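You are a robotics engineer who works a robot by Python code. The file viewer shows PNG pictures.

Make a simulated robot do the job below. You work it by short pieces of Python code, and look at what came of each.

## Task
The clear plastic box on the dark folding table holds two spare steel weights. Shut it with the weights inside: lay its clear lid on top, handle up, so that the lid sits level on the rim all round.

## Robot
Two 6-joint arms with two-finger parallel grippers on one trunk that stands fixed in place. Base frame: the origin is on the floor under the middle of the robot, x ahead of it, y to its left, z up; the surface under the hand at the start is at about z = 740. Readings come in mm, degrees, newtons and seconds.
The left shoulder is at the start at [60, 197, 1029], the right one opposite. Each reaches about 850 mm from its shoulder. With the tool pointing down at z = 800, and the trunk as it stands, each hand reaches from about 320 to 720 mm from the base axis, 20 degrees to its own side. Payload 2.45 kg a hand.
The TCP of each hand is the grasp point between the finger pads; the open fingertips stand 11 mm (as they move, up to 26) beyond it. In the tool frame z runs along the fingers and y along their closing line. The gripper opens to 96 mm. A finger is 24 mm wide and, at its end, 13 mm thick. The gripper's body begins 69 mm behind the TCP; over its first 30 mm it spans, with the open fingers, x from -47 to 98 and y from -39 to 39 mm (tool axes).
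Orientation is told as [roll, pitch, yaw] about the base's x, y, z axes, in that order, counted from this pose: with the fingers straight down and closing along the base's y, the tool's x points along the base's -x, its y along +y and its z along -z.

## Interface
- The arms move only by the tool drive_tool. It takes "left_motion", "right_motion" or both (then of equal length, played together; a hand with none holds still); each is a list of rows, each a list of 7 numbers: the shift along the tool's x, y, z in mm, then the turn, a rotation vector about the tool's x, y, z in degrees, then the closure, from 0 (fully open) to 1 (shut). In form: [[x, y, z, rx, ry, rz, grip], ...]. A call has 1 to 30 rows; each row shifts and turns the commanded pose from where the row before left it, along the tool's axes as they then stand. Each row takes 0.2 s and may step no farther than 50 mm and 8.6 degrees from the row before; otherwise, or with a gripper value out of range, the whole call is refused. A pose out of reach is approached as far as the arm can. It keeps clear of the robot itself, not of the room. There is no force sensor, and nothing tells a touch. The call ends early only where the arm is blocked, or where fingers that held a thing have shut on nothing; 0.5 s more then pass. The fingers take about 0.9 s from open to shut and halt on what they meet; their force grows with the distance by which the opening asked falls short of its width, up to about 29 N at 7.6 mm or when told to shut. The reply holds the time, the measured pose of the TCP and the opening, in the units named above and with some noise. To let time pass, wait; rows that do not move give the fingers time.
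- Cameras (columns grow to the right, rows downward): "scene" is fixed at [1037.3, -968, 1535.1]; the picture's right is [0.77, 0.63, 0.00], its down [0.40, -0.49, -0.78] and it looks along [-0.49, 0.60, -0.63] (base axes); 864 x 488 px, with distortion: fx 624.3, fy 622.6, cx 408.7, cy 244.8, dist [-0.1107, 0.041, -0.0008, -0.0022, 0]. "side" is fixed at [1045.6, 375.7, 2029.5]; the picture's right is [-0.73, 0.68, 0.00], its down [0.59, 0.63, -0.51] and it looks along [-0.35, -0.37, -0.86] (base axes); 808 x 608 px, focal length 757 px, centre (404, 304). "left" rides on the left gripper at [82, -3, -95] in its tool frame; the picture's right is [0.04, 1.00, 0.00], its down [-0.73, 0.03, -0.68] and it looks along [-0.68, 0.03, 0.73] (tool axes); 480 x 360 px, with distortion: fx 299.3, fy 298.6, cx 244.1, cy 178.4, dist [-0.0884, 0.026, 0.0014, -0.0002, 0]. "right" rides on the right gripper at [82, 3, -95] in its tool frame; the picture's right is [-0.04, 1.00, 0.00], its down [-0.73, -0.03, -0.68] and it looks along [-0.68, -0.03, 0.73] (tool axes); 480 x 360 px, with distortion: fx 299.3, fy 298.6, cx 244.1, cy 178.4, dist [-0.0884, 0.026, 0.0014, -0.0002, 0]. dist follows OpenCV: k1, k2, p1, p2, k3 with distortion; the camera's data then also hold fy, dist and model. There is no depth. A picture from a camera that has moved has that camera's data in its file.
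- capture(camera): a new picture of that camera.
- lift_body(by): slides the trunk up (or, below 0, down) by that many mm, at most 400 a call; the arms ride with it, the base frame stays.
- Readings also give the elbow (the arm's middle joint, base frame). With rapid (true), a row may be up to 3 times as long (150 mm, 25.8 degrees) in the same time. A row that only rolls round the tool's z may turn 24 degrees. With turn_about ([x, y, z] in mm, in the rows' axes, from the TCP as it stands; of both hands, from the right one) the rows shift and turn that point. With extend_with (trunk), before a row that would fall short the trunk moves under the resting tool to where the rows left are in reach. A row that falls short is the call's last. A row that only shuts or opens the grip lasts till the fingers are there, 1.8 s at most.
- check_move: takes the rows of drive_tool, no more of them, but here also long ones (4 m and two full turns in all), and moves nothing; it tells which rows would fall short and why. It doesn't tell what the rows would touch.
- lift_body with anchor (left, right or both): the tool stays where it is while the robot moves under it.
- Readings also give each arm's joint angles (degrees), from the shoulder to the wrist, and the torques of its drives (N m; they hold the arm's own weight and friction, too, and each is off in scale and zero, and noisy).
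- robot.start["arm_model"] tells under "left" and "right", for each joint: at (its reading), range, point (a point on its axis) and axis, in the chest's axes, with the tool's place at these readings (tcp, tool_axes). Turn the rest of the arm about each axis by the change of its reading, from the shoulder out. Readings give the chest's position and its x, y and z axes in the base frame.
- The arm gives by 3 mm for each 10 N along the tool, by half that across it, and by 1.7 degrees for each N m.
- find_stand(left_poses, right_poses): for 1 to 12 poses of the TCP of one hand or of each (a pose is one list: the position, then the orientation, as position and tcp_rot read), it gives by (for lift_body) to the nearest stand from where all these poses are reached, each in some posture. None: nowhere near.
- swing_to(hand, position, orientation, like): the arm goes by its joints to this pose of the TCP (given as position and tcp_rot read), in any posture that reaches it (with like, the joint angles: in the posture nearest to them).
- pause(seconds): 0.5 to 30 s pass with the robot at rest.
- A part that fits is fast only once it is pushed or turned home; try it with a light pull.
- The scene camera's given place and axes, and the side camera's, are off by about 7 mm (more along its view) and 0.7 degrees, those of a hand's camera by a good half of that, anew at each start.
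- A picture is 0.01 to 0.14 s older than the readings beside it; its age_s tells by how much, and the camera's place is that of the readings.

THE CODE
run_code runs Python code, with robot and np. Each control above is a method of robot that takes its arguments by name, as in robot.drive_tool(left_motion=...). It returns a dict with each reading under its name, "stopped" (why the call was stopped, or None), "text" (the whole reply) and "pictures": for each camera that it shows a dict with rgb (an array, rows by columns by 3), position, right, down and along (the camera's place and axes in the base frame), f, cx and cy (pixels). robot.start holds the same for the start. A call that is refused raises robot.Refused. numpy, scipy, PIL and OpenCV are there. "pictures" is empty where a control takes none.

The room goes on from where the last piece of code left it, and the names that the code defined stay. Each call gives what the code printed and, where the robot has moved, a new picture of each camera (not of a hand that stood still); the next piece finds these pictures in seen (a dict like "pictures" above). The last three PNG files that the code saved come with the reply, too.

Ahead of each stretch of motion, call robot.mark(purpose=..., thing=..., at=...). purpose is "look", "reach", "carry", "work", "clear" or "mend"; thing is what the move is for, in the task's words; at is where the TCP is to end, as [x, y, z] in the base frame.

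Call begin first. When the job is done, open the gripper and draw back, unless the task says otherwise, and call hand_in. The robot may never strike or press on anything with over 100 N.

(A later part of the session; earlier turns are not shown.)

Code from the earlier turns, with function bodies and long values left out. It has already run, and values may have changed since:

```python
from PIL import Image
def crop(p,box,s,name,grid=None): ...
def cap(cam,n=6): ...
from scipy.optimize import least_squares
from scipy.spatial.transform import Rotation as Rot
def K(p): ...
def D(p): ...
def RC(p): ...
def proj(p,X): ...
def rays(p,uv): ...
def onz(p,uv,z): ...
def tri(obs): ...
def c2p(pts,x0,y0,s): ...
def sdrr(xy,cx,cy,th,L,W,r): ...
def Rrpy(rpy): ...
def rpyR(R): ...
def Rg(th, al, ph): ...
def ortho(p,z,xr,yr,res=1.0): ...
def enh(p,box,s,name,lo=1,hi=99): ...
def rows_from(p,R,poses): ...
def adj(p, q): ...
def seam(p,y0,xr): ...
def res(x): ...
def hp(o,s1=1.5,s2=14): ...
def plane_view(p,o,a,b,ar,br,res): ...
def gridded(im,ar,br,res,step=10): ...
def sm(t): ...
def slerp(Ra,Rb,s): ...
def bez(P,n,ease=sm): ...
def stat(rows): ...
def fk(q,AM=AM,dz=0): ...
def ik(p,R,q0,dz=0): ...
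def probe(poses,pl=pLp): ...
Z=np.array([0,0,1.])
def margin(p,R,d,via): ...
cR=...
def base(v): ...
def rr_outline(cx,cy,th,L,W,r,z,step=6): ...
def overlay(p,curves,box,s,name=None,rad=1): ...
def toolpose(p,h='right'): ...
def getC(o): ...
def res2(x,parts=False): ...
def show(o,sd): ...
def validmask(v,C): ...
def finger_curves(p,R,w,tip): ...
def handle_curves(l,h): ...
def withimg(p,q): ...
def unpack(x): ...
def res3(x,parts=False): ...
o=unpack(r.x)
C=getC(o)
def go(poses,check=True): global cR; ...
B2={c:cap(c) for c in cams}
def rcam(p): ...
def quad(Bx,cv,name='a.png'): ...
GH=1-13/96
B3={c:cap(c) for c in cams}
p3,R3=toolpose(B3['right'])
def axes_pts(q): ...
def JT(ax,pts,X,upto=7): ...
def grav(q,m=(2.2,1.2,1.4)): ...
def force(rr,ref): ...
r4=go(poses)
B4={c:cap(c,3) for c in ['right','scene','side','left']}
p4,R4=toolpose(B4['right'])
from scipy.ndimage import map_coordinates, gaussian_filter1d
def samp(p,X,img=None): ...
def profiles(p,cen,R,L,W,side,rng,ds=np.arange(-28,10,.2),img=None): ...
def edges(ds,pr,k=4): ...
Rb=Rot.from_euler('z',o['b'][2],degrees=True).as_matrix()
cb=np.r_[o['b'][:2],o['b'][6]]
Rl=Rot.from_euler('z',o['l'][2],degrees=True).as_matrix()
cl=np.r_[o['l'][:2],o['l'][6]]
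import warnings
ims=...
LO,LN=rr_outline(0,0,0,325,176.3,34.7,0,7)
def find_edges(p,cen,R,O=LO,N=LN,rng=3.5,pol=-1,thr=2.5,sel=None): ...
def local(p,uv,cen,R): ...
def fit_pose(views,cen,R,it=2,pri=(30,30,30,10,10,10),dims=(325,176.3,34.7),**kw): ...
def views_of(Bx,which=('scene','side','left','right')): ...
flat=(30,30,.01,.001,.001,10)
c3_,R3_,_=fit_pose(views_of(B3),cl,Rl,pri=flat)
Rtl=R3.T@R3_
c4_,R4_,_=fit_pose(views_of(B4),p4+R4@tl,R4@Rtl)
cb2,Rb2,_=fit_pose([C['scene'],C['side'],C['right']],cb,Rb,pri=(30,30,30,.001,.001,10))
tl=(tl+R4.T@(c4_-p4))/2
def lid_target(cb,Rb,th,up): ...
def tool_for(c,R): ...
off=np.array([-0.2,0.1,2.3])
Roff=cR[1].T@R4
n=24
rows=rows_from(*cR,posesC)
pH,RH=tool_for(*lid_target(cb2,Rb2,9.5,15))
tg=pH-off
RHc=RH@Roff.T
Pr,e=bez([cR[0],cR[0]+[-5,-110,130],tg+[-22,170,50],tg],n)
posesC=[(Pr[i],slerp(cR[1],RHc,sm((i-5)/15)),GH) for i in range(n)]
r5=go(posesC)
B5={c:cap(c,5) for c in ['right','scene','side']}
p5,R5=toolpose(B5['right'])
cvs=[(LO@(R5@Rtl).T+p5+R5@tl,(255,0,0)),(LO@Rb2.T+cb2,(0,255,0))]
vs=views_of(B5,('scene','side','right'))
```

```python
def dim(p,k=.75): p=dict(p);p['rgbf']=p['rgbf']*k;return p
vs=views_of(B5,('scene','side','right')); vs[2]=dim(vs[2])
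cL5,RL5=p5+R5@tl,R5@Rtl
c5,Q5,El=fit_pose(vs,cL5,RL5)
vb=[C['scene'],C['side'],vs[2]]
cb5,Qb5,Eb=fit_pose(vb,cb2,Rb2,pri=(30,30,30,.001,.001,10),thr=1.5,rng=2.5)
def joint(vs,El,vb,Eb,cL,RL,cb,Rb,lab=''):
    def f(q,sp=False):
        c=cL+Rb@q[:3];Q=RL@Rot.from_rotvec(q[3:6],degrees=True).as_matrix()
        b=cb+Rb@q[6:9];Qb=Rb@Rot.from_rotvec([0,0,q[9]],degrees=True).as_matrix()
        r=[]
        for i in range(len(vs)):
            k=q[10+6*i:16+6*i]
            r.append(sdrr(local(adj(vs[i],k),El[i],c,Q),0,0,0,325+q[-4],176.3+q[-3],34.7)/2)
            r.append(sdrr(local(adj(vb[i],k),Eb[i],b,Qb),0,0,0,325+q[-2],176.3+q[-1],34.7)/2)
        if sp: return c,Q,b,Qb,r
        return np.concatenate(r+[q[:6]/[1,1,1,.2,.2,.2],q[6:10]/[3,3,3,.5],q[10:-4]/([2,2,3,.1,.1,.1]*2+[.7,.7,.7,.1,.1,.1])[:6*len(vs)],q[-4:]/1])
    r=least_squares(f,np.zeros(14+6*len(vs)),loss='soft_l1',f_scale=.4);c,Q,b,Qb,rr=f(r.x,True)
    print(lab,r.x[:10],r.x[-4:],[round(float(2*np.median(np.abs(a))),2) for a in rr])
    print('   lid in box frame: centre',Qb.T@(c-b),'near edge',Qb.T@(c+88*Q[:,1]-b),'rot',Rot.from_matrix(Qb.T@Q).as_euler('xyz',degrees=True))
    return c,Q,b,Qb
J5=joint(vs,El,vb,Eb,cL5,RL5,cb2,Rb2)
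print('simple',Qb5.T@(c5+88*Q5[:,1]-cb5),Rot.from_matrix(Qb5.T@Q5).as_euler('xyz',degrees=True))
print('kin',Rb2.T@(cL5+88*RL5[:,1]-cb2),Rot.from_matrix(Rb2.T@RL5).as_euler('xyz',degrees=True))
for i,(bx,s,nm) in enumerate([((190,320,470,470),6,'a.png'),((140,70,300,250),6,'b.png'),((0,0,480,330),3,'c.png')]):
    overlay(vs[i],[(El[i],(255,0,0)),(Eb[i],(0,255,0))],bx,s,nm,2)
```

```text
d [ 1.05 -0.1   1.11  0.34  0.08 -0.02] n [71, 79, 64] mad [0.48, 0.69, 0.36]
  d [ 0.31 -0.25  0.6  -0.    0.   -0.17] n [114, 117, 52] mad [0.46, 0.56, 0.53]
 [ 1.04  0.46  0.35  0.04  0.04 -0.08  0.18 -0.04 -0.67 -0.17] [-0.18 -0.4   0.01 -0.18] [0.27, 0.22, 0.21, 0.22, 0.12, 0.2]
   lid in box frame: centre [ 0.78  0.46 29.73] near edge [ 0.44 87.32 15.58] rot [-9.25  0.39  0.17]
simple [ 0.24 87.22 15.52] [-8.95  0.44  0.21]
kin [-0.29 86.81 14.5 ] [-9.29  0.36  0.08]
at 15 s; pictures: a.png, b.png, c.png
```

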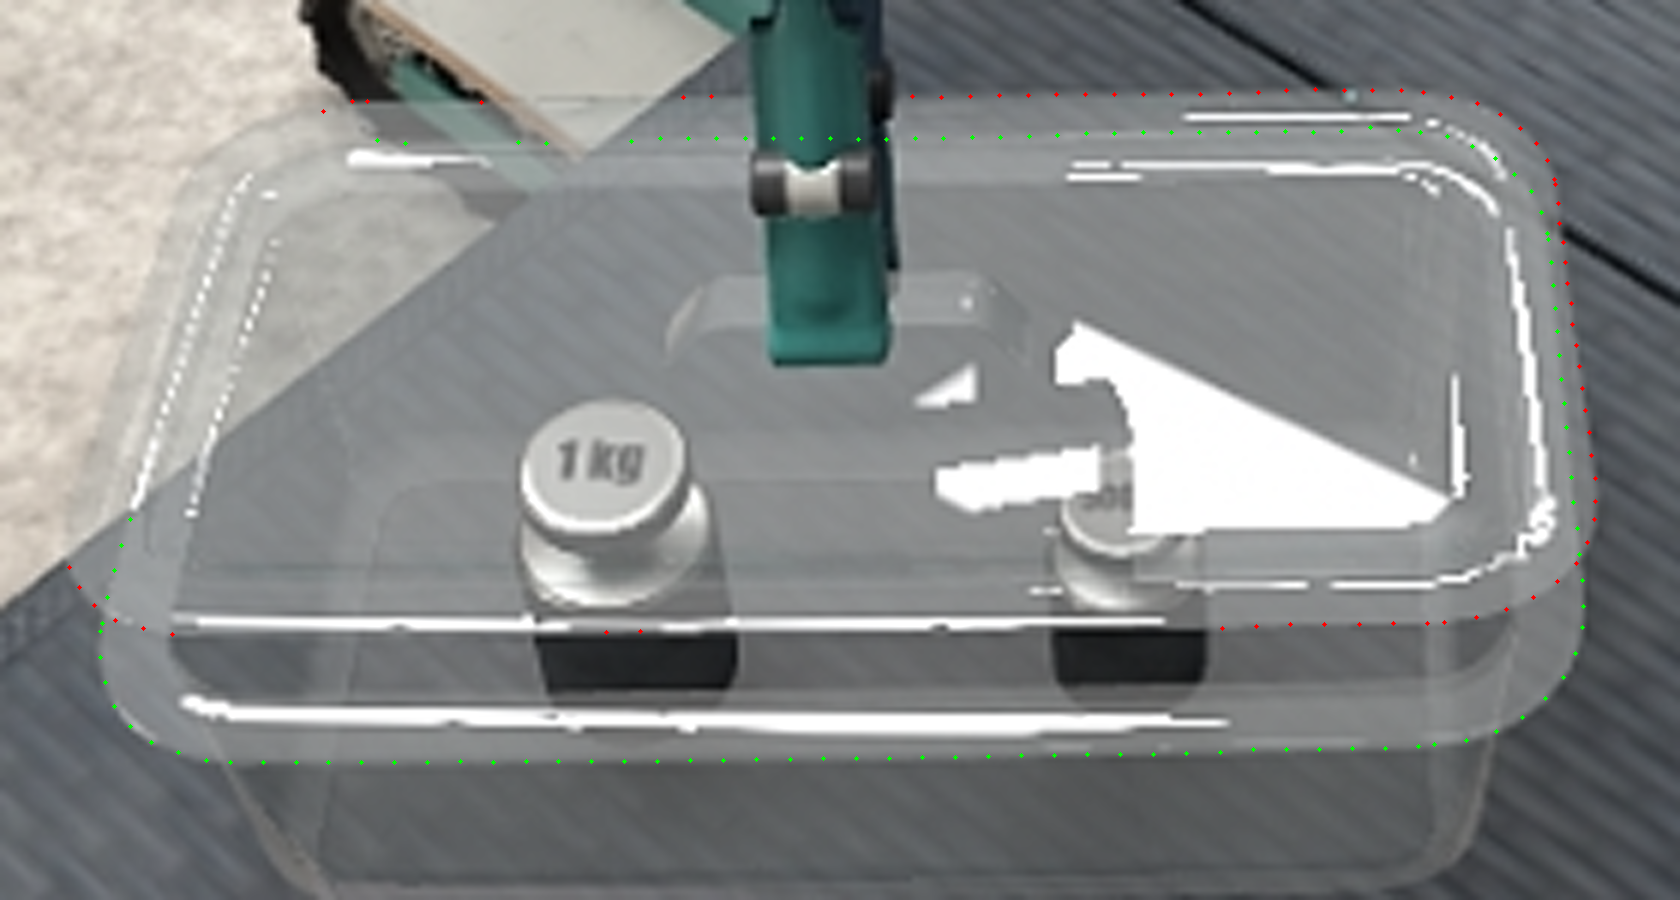

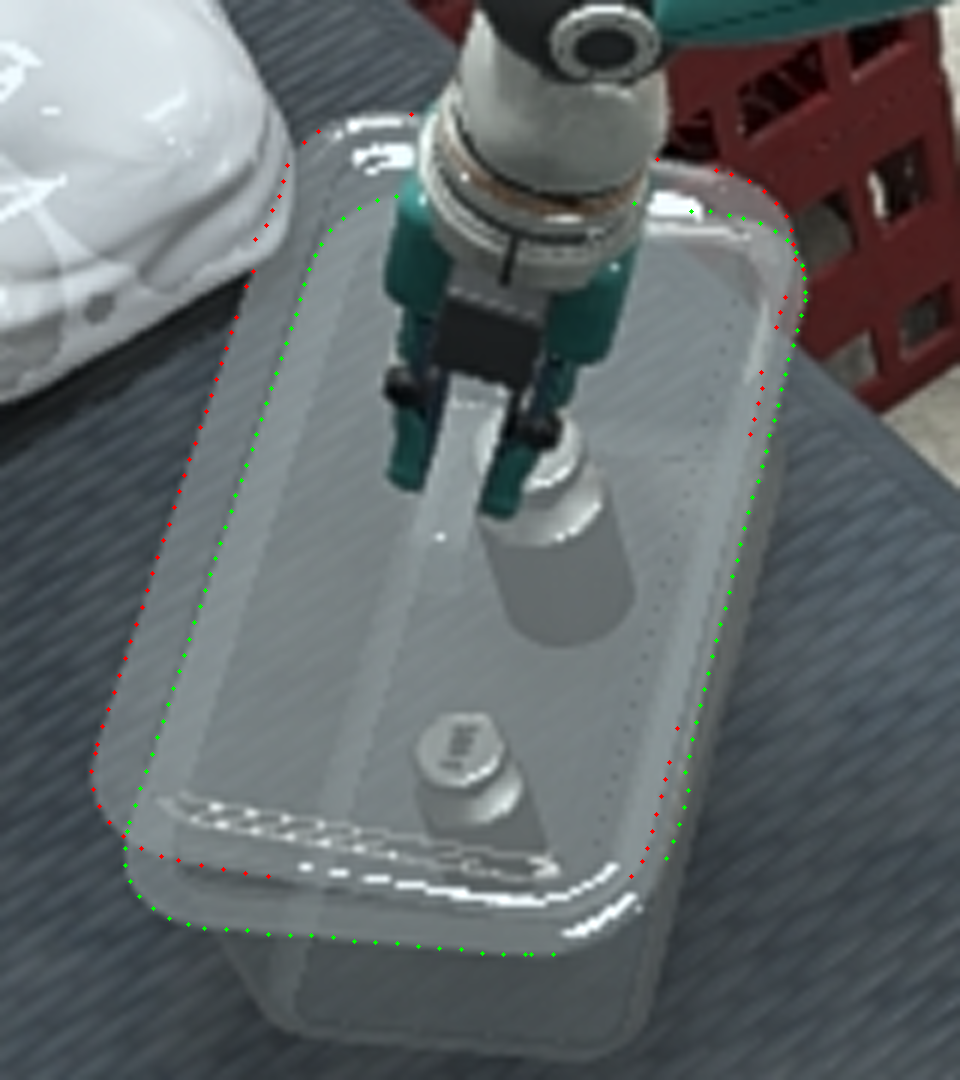

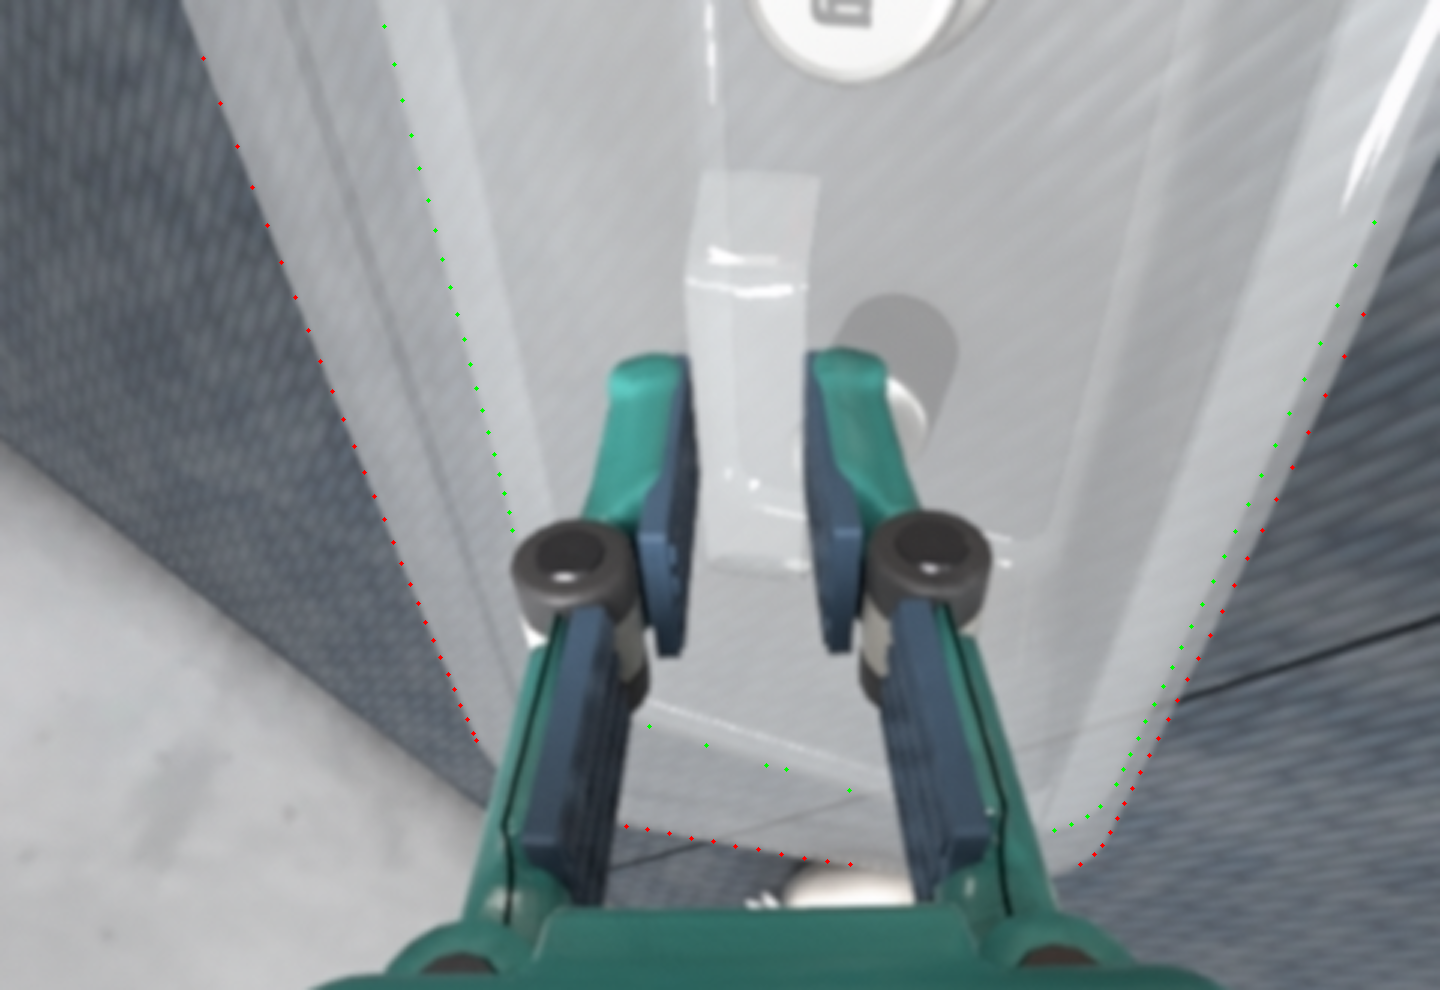

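```python
c5,Q5,bC,bR=J5
# lid relative to the COMMANDED tool pose
tlc=cR[1].T@(c5-cR[0]); Rtlc=cR[1].T@Q5
def cmd_for(c,R): Q=R@Rtlc.T; return c-Q@tlc,Q
TH0=8.7
c6,Q6=lid_target(bC,bR,TH0,0.5); pC,RCm=cmd_for(c6,Q6)
def hcen(th): c,Q=lid_target(bC,bR,th,0.5); return c+11.5*Q[:,2]
def pivot(th): return pC+hcen(th)-hcen(TH0)-1.5*(1-th/TH0)*RCm[:,2]
GL=1-16.2/96
poses=[(cR[0]+(pC-cR[0])*s,slerp(cR[1],RCm,min(1,1.4*s)),GH) for s in (.12,.4,.68,.88,1.0)]
poses+=[(pivot(th),RCm,GL) for th in (8.2,7.5,6.5,5.5,4.7)]
print(pC,pivot(0),[np.linalg.norm(q+off-221.6*RCm[:,2]-[62,-197,1029.6]).round(1) for q in (pC,pivot(0))])
print(robot.check_move(right_motion=rows_from(*cR,poses+[(pivot(0),RCm,GL),(pivot(0)-2*bR[:,1],RCm,GL)]))['text'])
r6=go(poses)
B6={c:cap(c,5) for c in ['right','scene','side']}
p6,R6=toolpose(B6['right']); print(p6,rpyR(R6),force(r6,r5)[0])
vs=views_of(B6,('scene','side','right'))
cE,QE=lid_target(bC,bR,5,1)
cvs=[(LO@QE.T+cE,(255,0,0)),(LO@bR.T+bC,(0,255,0))]
def three(vs,cvs): overlay(vs[0],cvs,(190,320,470,488),6,'a.png',1);overlay(vs[1],cvs,(145,85,295,255),7,'b.png',1);overlay(vs[2],cvs,(0,0,480,330),3,'c.png',2)
three(vs,cvs)
```

```text
[ 609.28 -620.65  880.96] [ 610.72 -622.34  869.18] [np.float64(616.9), np.float64(618.0)]
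every row is in reach
(np.float64(4.4), np.float64(0.3))
None {'time_s': 17.3, 'right_position': [609.9, -621.8, 877.5], 'right_tcp_rot': [-20.9, -0.6, 41.0], 'right_grip_width': 17.7, 'right_joint angles': [33.2, 59.8, 0.0, 29.1, -23.2, 60.2, -70.6], 'right_joint torques': [-6.02, -20.42, -0.13, -7.43, -0.07, -0.85, 0.06], 'right_elbow': [319.0, -400.1, 1100.9], 'chest position': [2.6, 0.1, 1028.1]}
commanded [ 610.1  -621.61  875.59] [-20.91  -0.82  40.94]
[ 609.02 -621.73  878.  ] [-20.93  -0.56  40.97] [-0.37  0.21  0.52]
at 17 s; pictures: scene, right, side, a.png, b.png, c.png
```

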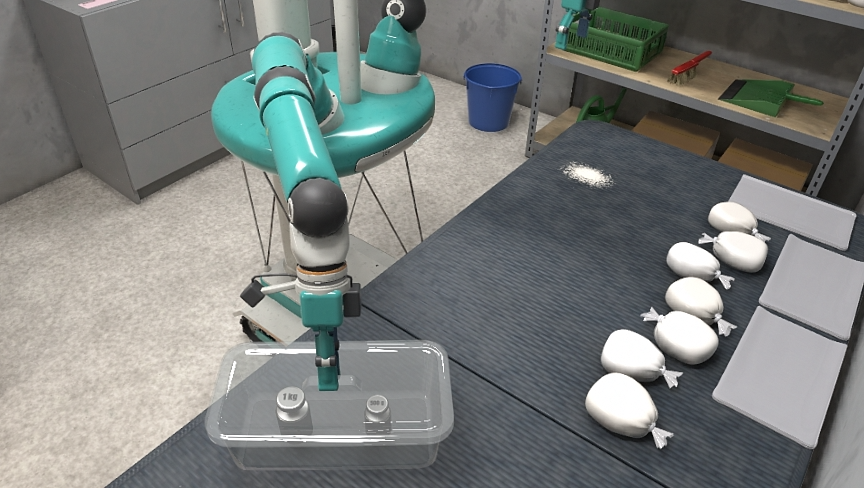

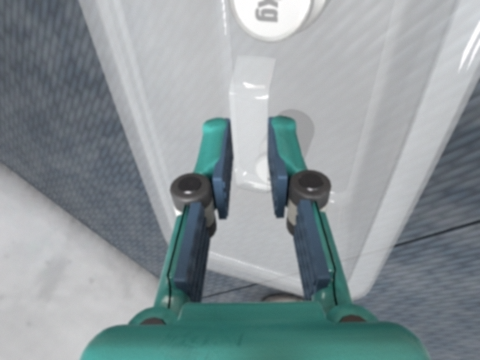

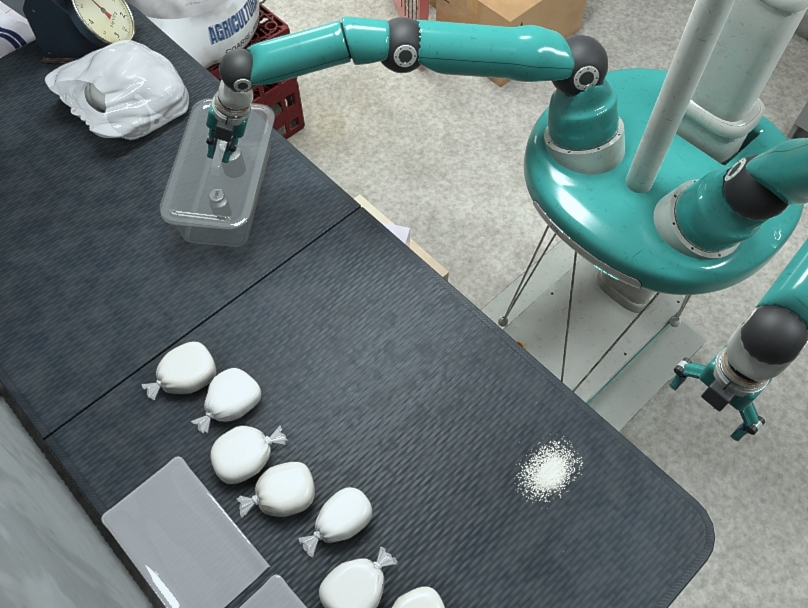

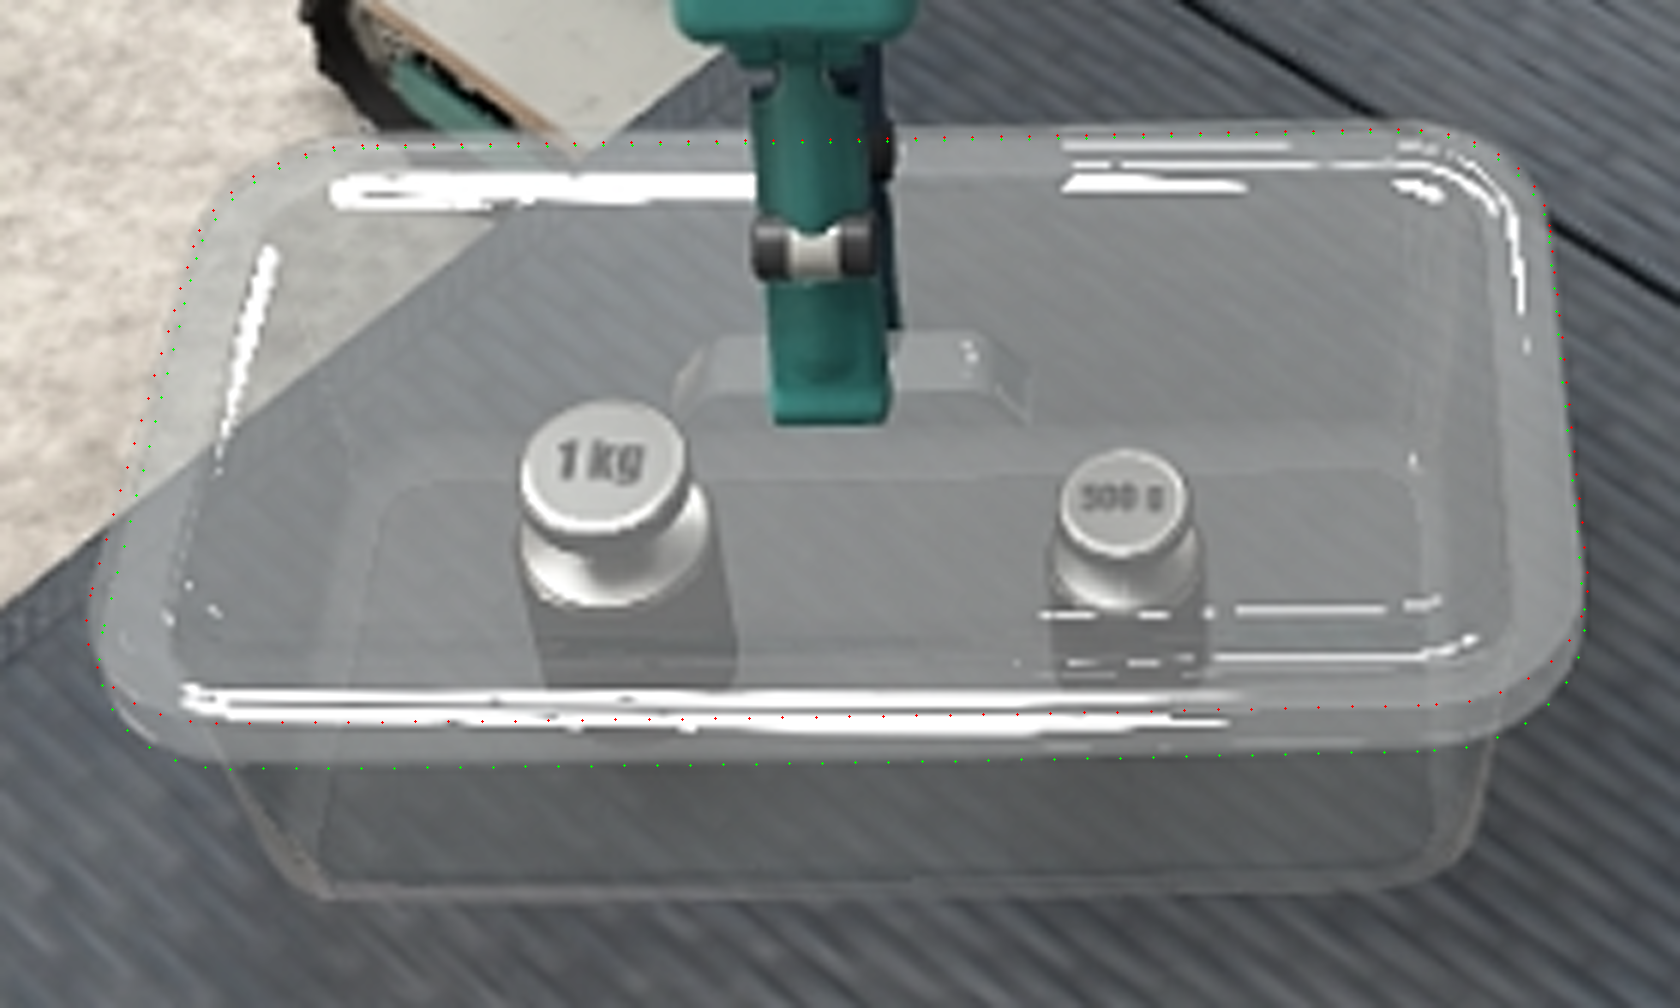

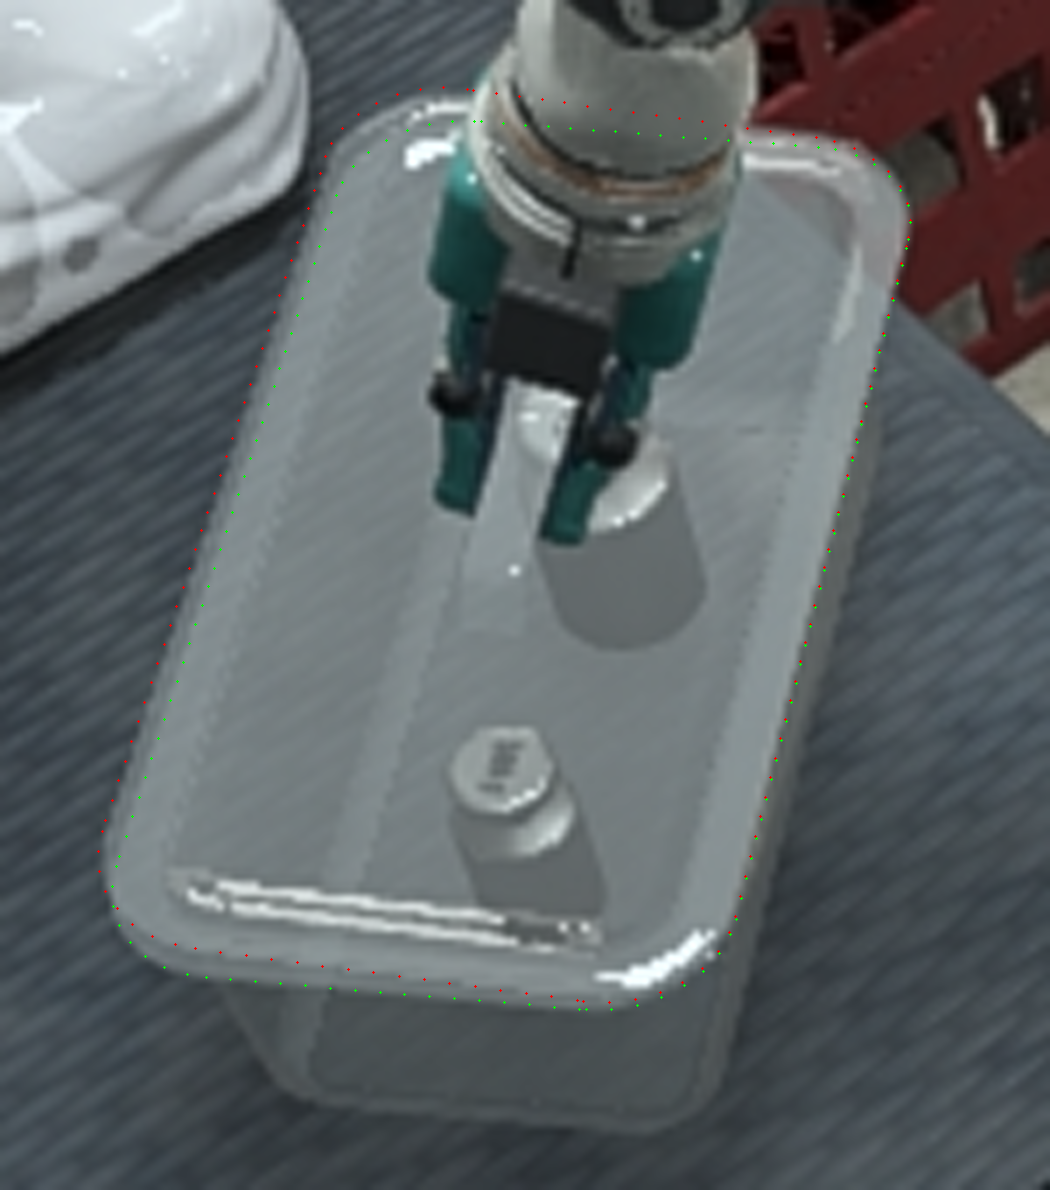

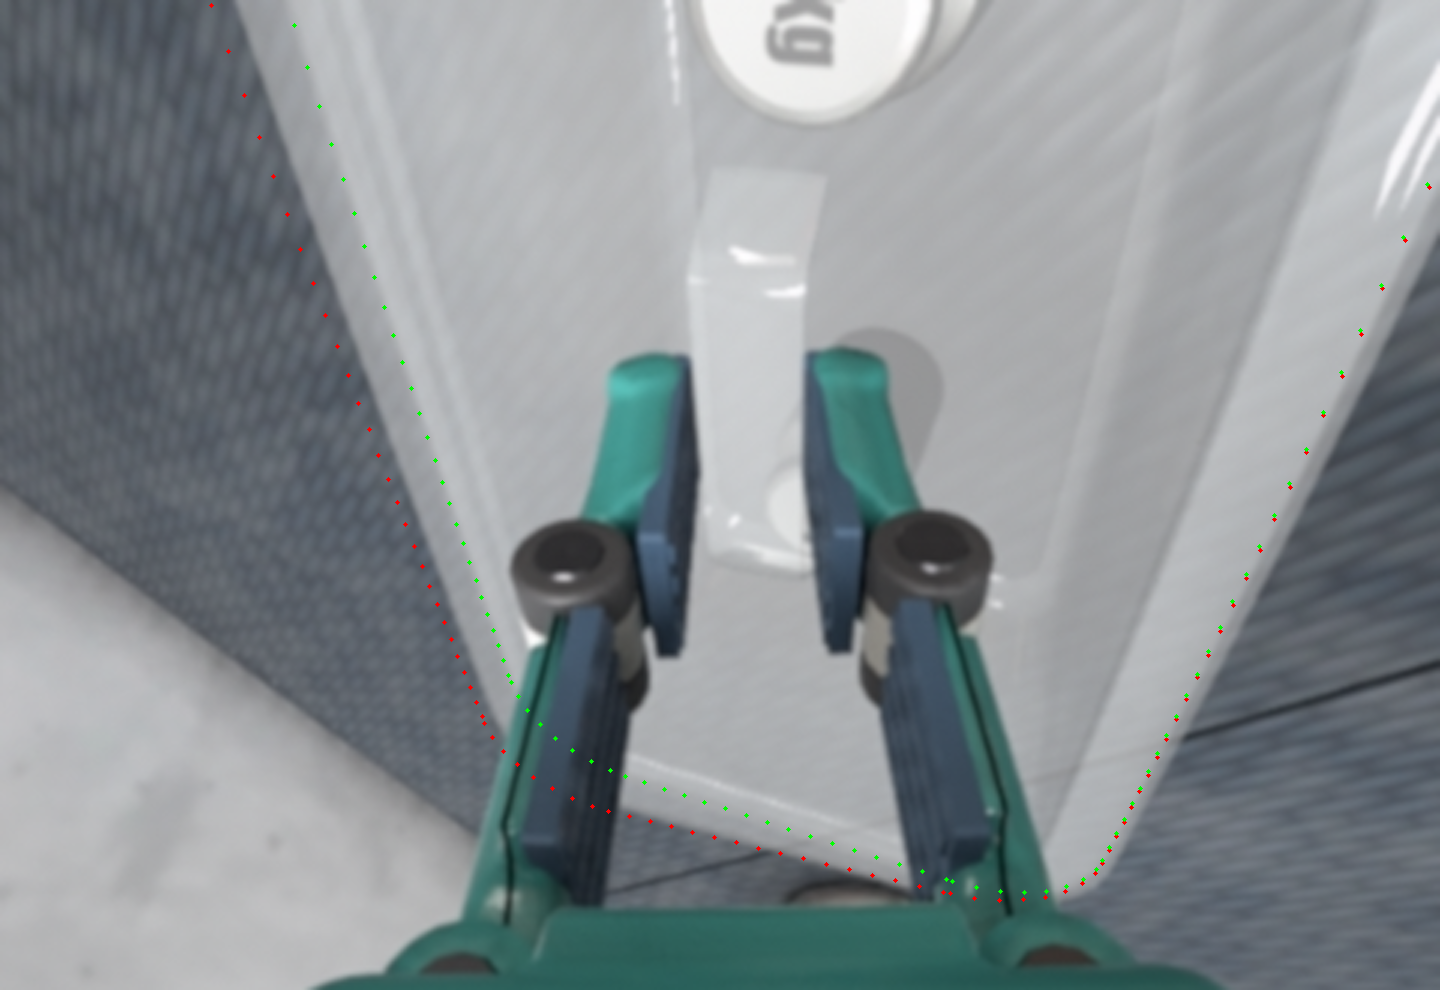

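```python
vs=views_of(B6,('scene','side','right')); vs[2]=dim(vs[2])
cE,QE=lid_target(bC,bR,3.7,2.5); cE=cE+1.5*bR[:,1]
c6,Q6,El6=fit_pose(vs,cE,QE,it=3,rng=2.5)
print('simple',Qb5.T@(c6-cb5),Qb5.T@(c6+88*Q6[:,1]-cb5),Rot.from_matrix(Qb5.T@Q6).as_euler('xyz',degrees=True))
# box edges seen by the hand camera: far outer edge
Eb6=[Eb[0],Eb[1],find_edges(vs[2],cb5,Qb5,rng=2.0,thr=1.2,sel=LN[:,1]<-.99)]
print(len(Eb6[2]))
def joint2(vs,El,vb,Eb,cL,RL,cb,Rb):
    def f(q,sp=False):
        c=cL+Rb@q[:3];Q=RL@Rot.from_rotvec(q[3:6],degrees=True).as_matrix()
        b=cb+Rb@q[6:9];Qb=Rb@Rot.from_rotvec([0,0,q[9]],degrees=True).as_matrix()
        r=[]
        for i in range(len(vs)):
            k=q[10+6*i:16+6*i]
            r.append(sdrr(local(adj(vs[i],k),El[i],c,Q),0,0,0,324.8,175.9,34.7)/2)
            if len(Eb[i]): r.append(sdrr(local(adj(vb[i],k),Eb[i],b,Qb),0,0,0,325,176.1,34.7)/2)
        if sp: return c,Q,b,Qb,r
        return np.concatenate(r+[q[:6]/[5,5,5,2,2,2],q[6:10]/[3,3,3,.5],q[10:]/([2,2,3,.1,.1,.1]*2+[.7,.7,.7,.1,.1,.1])[:6*len(vs)]])
    r=least_squares(f,np.zeros(10+6*len(vs)),loss='soft_l1',f_scale=.4);c,Q,b,Qb,rr=f(r.x,True)
    print([round(float(2*np.median(np.abs(a))),2) for a in rr])
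    print('   lid in box frame: centre',Qb.T@(c-b),'near edge',Qb.T@(c+88*Q[:,1]-b),'far edge',Qb.T@(c-88*Q[:,1]-b),'rot',Rot.from_matrix(Qb.T@Q).as_euler('xyz',degrees=True))
    return c,Q,b,Qb
J6=joint2(vs,El6,[C['scene'],C['side'],vs[2]],Eb6,c6,Q6,cb5,Qb5)
for nm,v in [('5',dim(rcam(B5['right']))),('6',vs[2])]:
    for s,rg in [('+v',(-10,100)),('-v',(-40,50))]:
        print(nm,s,edges(*profiles(v,cb5,Qb5,325,176,s,rg),k=5))
for rr in (r5,r6): print(fk(rr['right_joint angles'])[0],rpyR(fk(rr['right_joint angles'])[1]))
print('handle in tool',R6.T@(c6+11.5*Q6[:,2]-p6), R5.T@(c5+11.5*Q5[:,2]-p5))
enh(B6['right'],(330,0,480,310),5,'a.png',25,99);enh(B6['right'],(60,0,300,290),5,'b.png',35,99);
```

```text
d [-0.55 -1.05 -0.    1.06 -0.18  0.13] n [69, 118, 67] mad [0.39, 0.43, 0.52]
simple [-0.68  0.84  6.97] [-0.89 88.75  2.91] [-2.64 -0.17  0.14]
14
[0.28, 0.24, 0.15, 0.23, 0.14, 0.04]
   lid in box frame: centre [-0.5   1.28  7.61] near edge [-0.35 89.14  2.66] far edge [ -0.66 -86.58  12.55] rot [-3.22 -0.13 -0.09]
5 +v [(-13.8, 6), (-0.0, -11), (4.2, -24)]
5 -v [(-16.8, 3), (-1.2, -6)]
6 +v [(-13.6, 12), (0.8, -11), (3.2, -22)]
6 -v [(-17.4, 2), (-12.6, -2), (-8.6, 2), (-1.8, -6), (9.2, -4)]
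[ 611.11 -619.68  900.55] [-21.21  -0.38  41.28]
[ 610.02 -620.82  879.33] [-20.86  -0.64  40.95]
handle in tool [-3.63 -1.59 23.67] [-3.24 -0.09 22.02]
at 17 s; pictures: a.png, b.png
```

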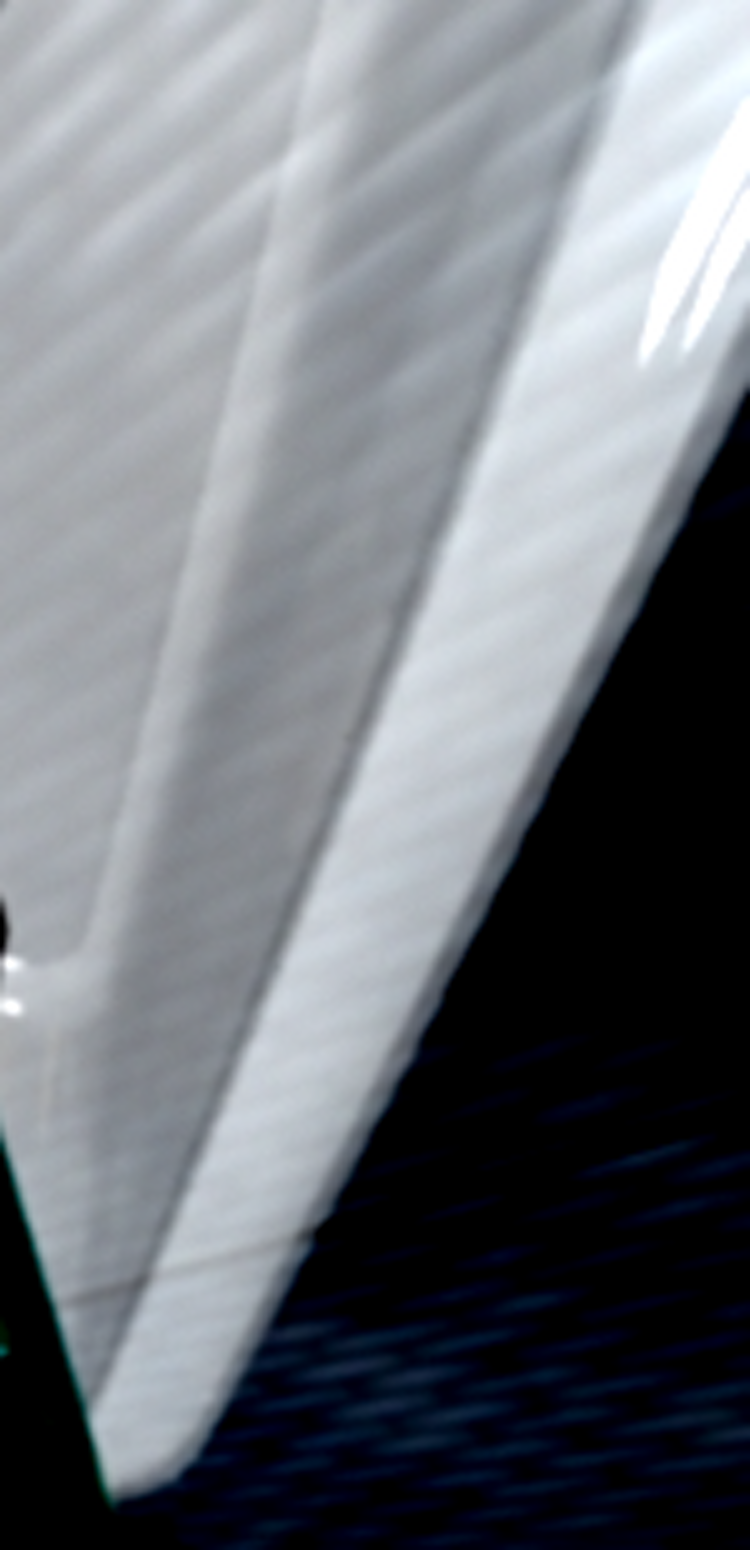

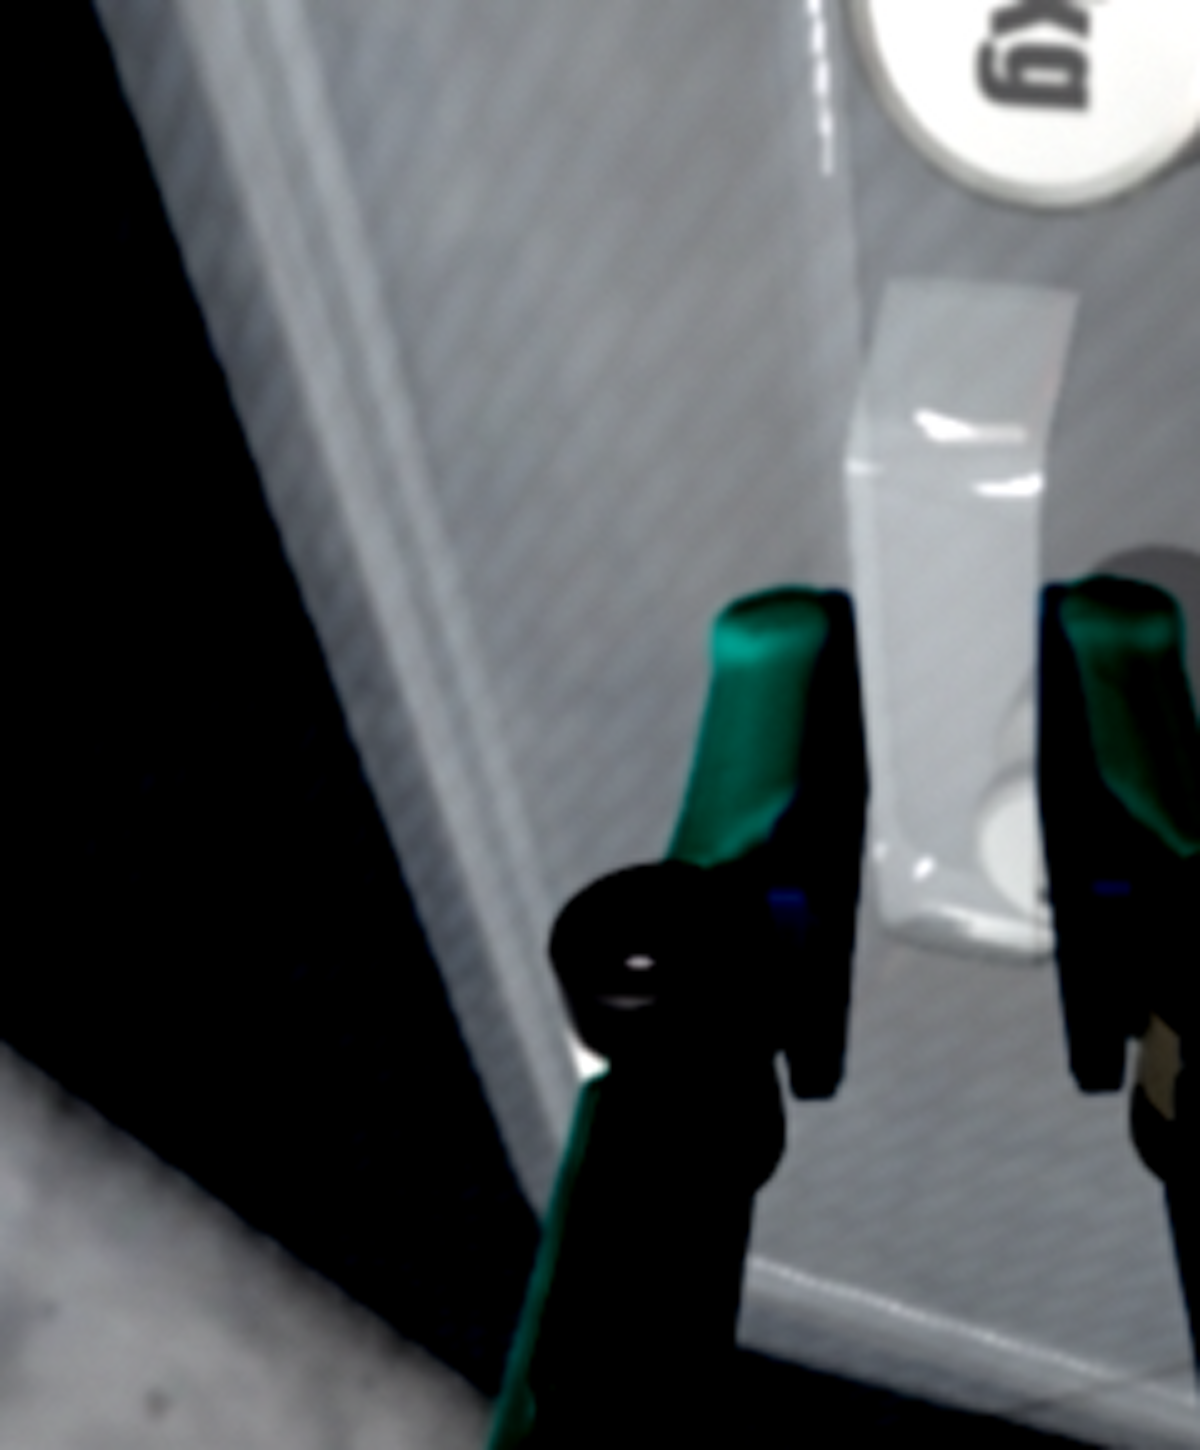

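```python
d=-5.0*Z-1.6*bR[:,1]+0.4*bR[:,0]; p0=cR[0].copy()
r7=go([(p0+d*s,cR[1],GL) for s in (.25,.55,.82,1.0)])
B7={c:cap(c,6) for c in ['right','scene','side']}
p7,R7=toolpose(B7['right']); print(p7,rpyR(R7),force(r7,r5)[0])
vs=views_of(B7,('scene','side','right')); vs[2]=dim(vs[2])
c7,Q7,El7=fit_pose(vs,cb5+2.5*Z,Qb5,it=3,rng=2.5)
print('simple',Qb5.T@(c7-cb5),Rot.from_matrix(Qb5.T@Q7).as_euler('xyz',degrees=True))
J7=joint2(vs,El7,[C['scene'],C['side'],vs[2]],[Eb[0],Eb[1],[]],c7,Q7,cb5,Qb5)
for s,rg in [('+v',(-10,40)),('+v',(60,110)),('-v',(-40,0)),('-v',(20,60)),('+u',(-35,20))]:
    print(s,edges(*profiles(vs[2],cb5,Qb5,325,176,s,rg),k=5))
three(vs,[])
```

```text
(np.float64(1.6), np.float64(0.0))
None {'time_s': 18.2, 'right_position': [611.5, -622.4, 875.0], 'right_tcp_rot': [-20.9, -0.5, 41.0], 'right_grip_width': 16.7, 'right_joint angles': [33.3, 61.2, 0.0, 26.8, -23.0, 60.8, -71.1], 'right_joint torques': [-5.77, -18.25, -0.18, -6.05, 0.12, -0.69, 0.12], 'right_elbow': [320.9, -401.1, 1092.9], 'chest position': [2.1, 0.4, 1028.2]}
commanded [ 611.45 -622.56  870.59] [-20.91  -0.82  40.94]
[ 611.38 -623.83  875.3 ] [-21.14  -0.67  40.93] [-1.06  0.04  4.05]
  d [ 0.58 -0.81 -0.25 -0.43  0.05 -0.21] n [85, 116, 63] mad [0.62, 0.38, 0.21]
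simple [ 0.58 -0.81  2.25] [-0.43  0.05 -0.21]
[0.32, 0.26, 0.36, 0.27, 0.17]
   lid in box frame: centre [ 0.34 -0.72  1.89] near edge [ 0.67 87.28  1.42] far edge [  0.   -88.72   2.37] rot [-0.31  0.01 -0.22]
+v [(-16.2, 10), (-0.0, -38)]
+v [(-16.6, 9), (-0.4, -25)]
-v [(-1.0, -6), (3.8, -17)]
-v [(-0.6, -5), (4.2, -15)]
+u [(-16.8, 3), (-12.8, -1), (-5.0, -2), (5.2, -7)]
at 18 s; pictures: scene, right, side, a.png, b.png, c.png
```

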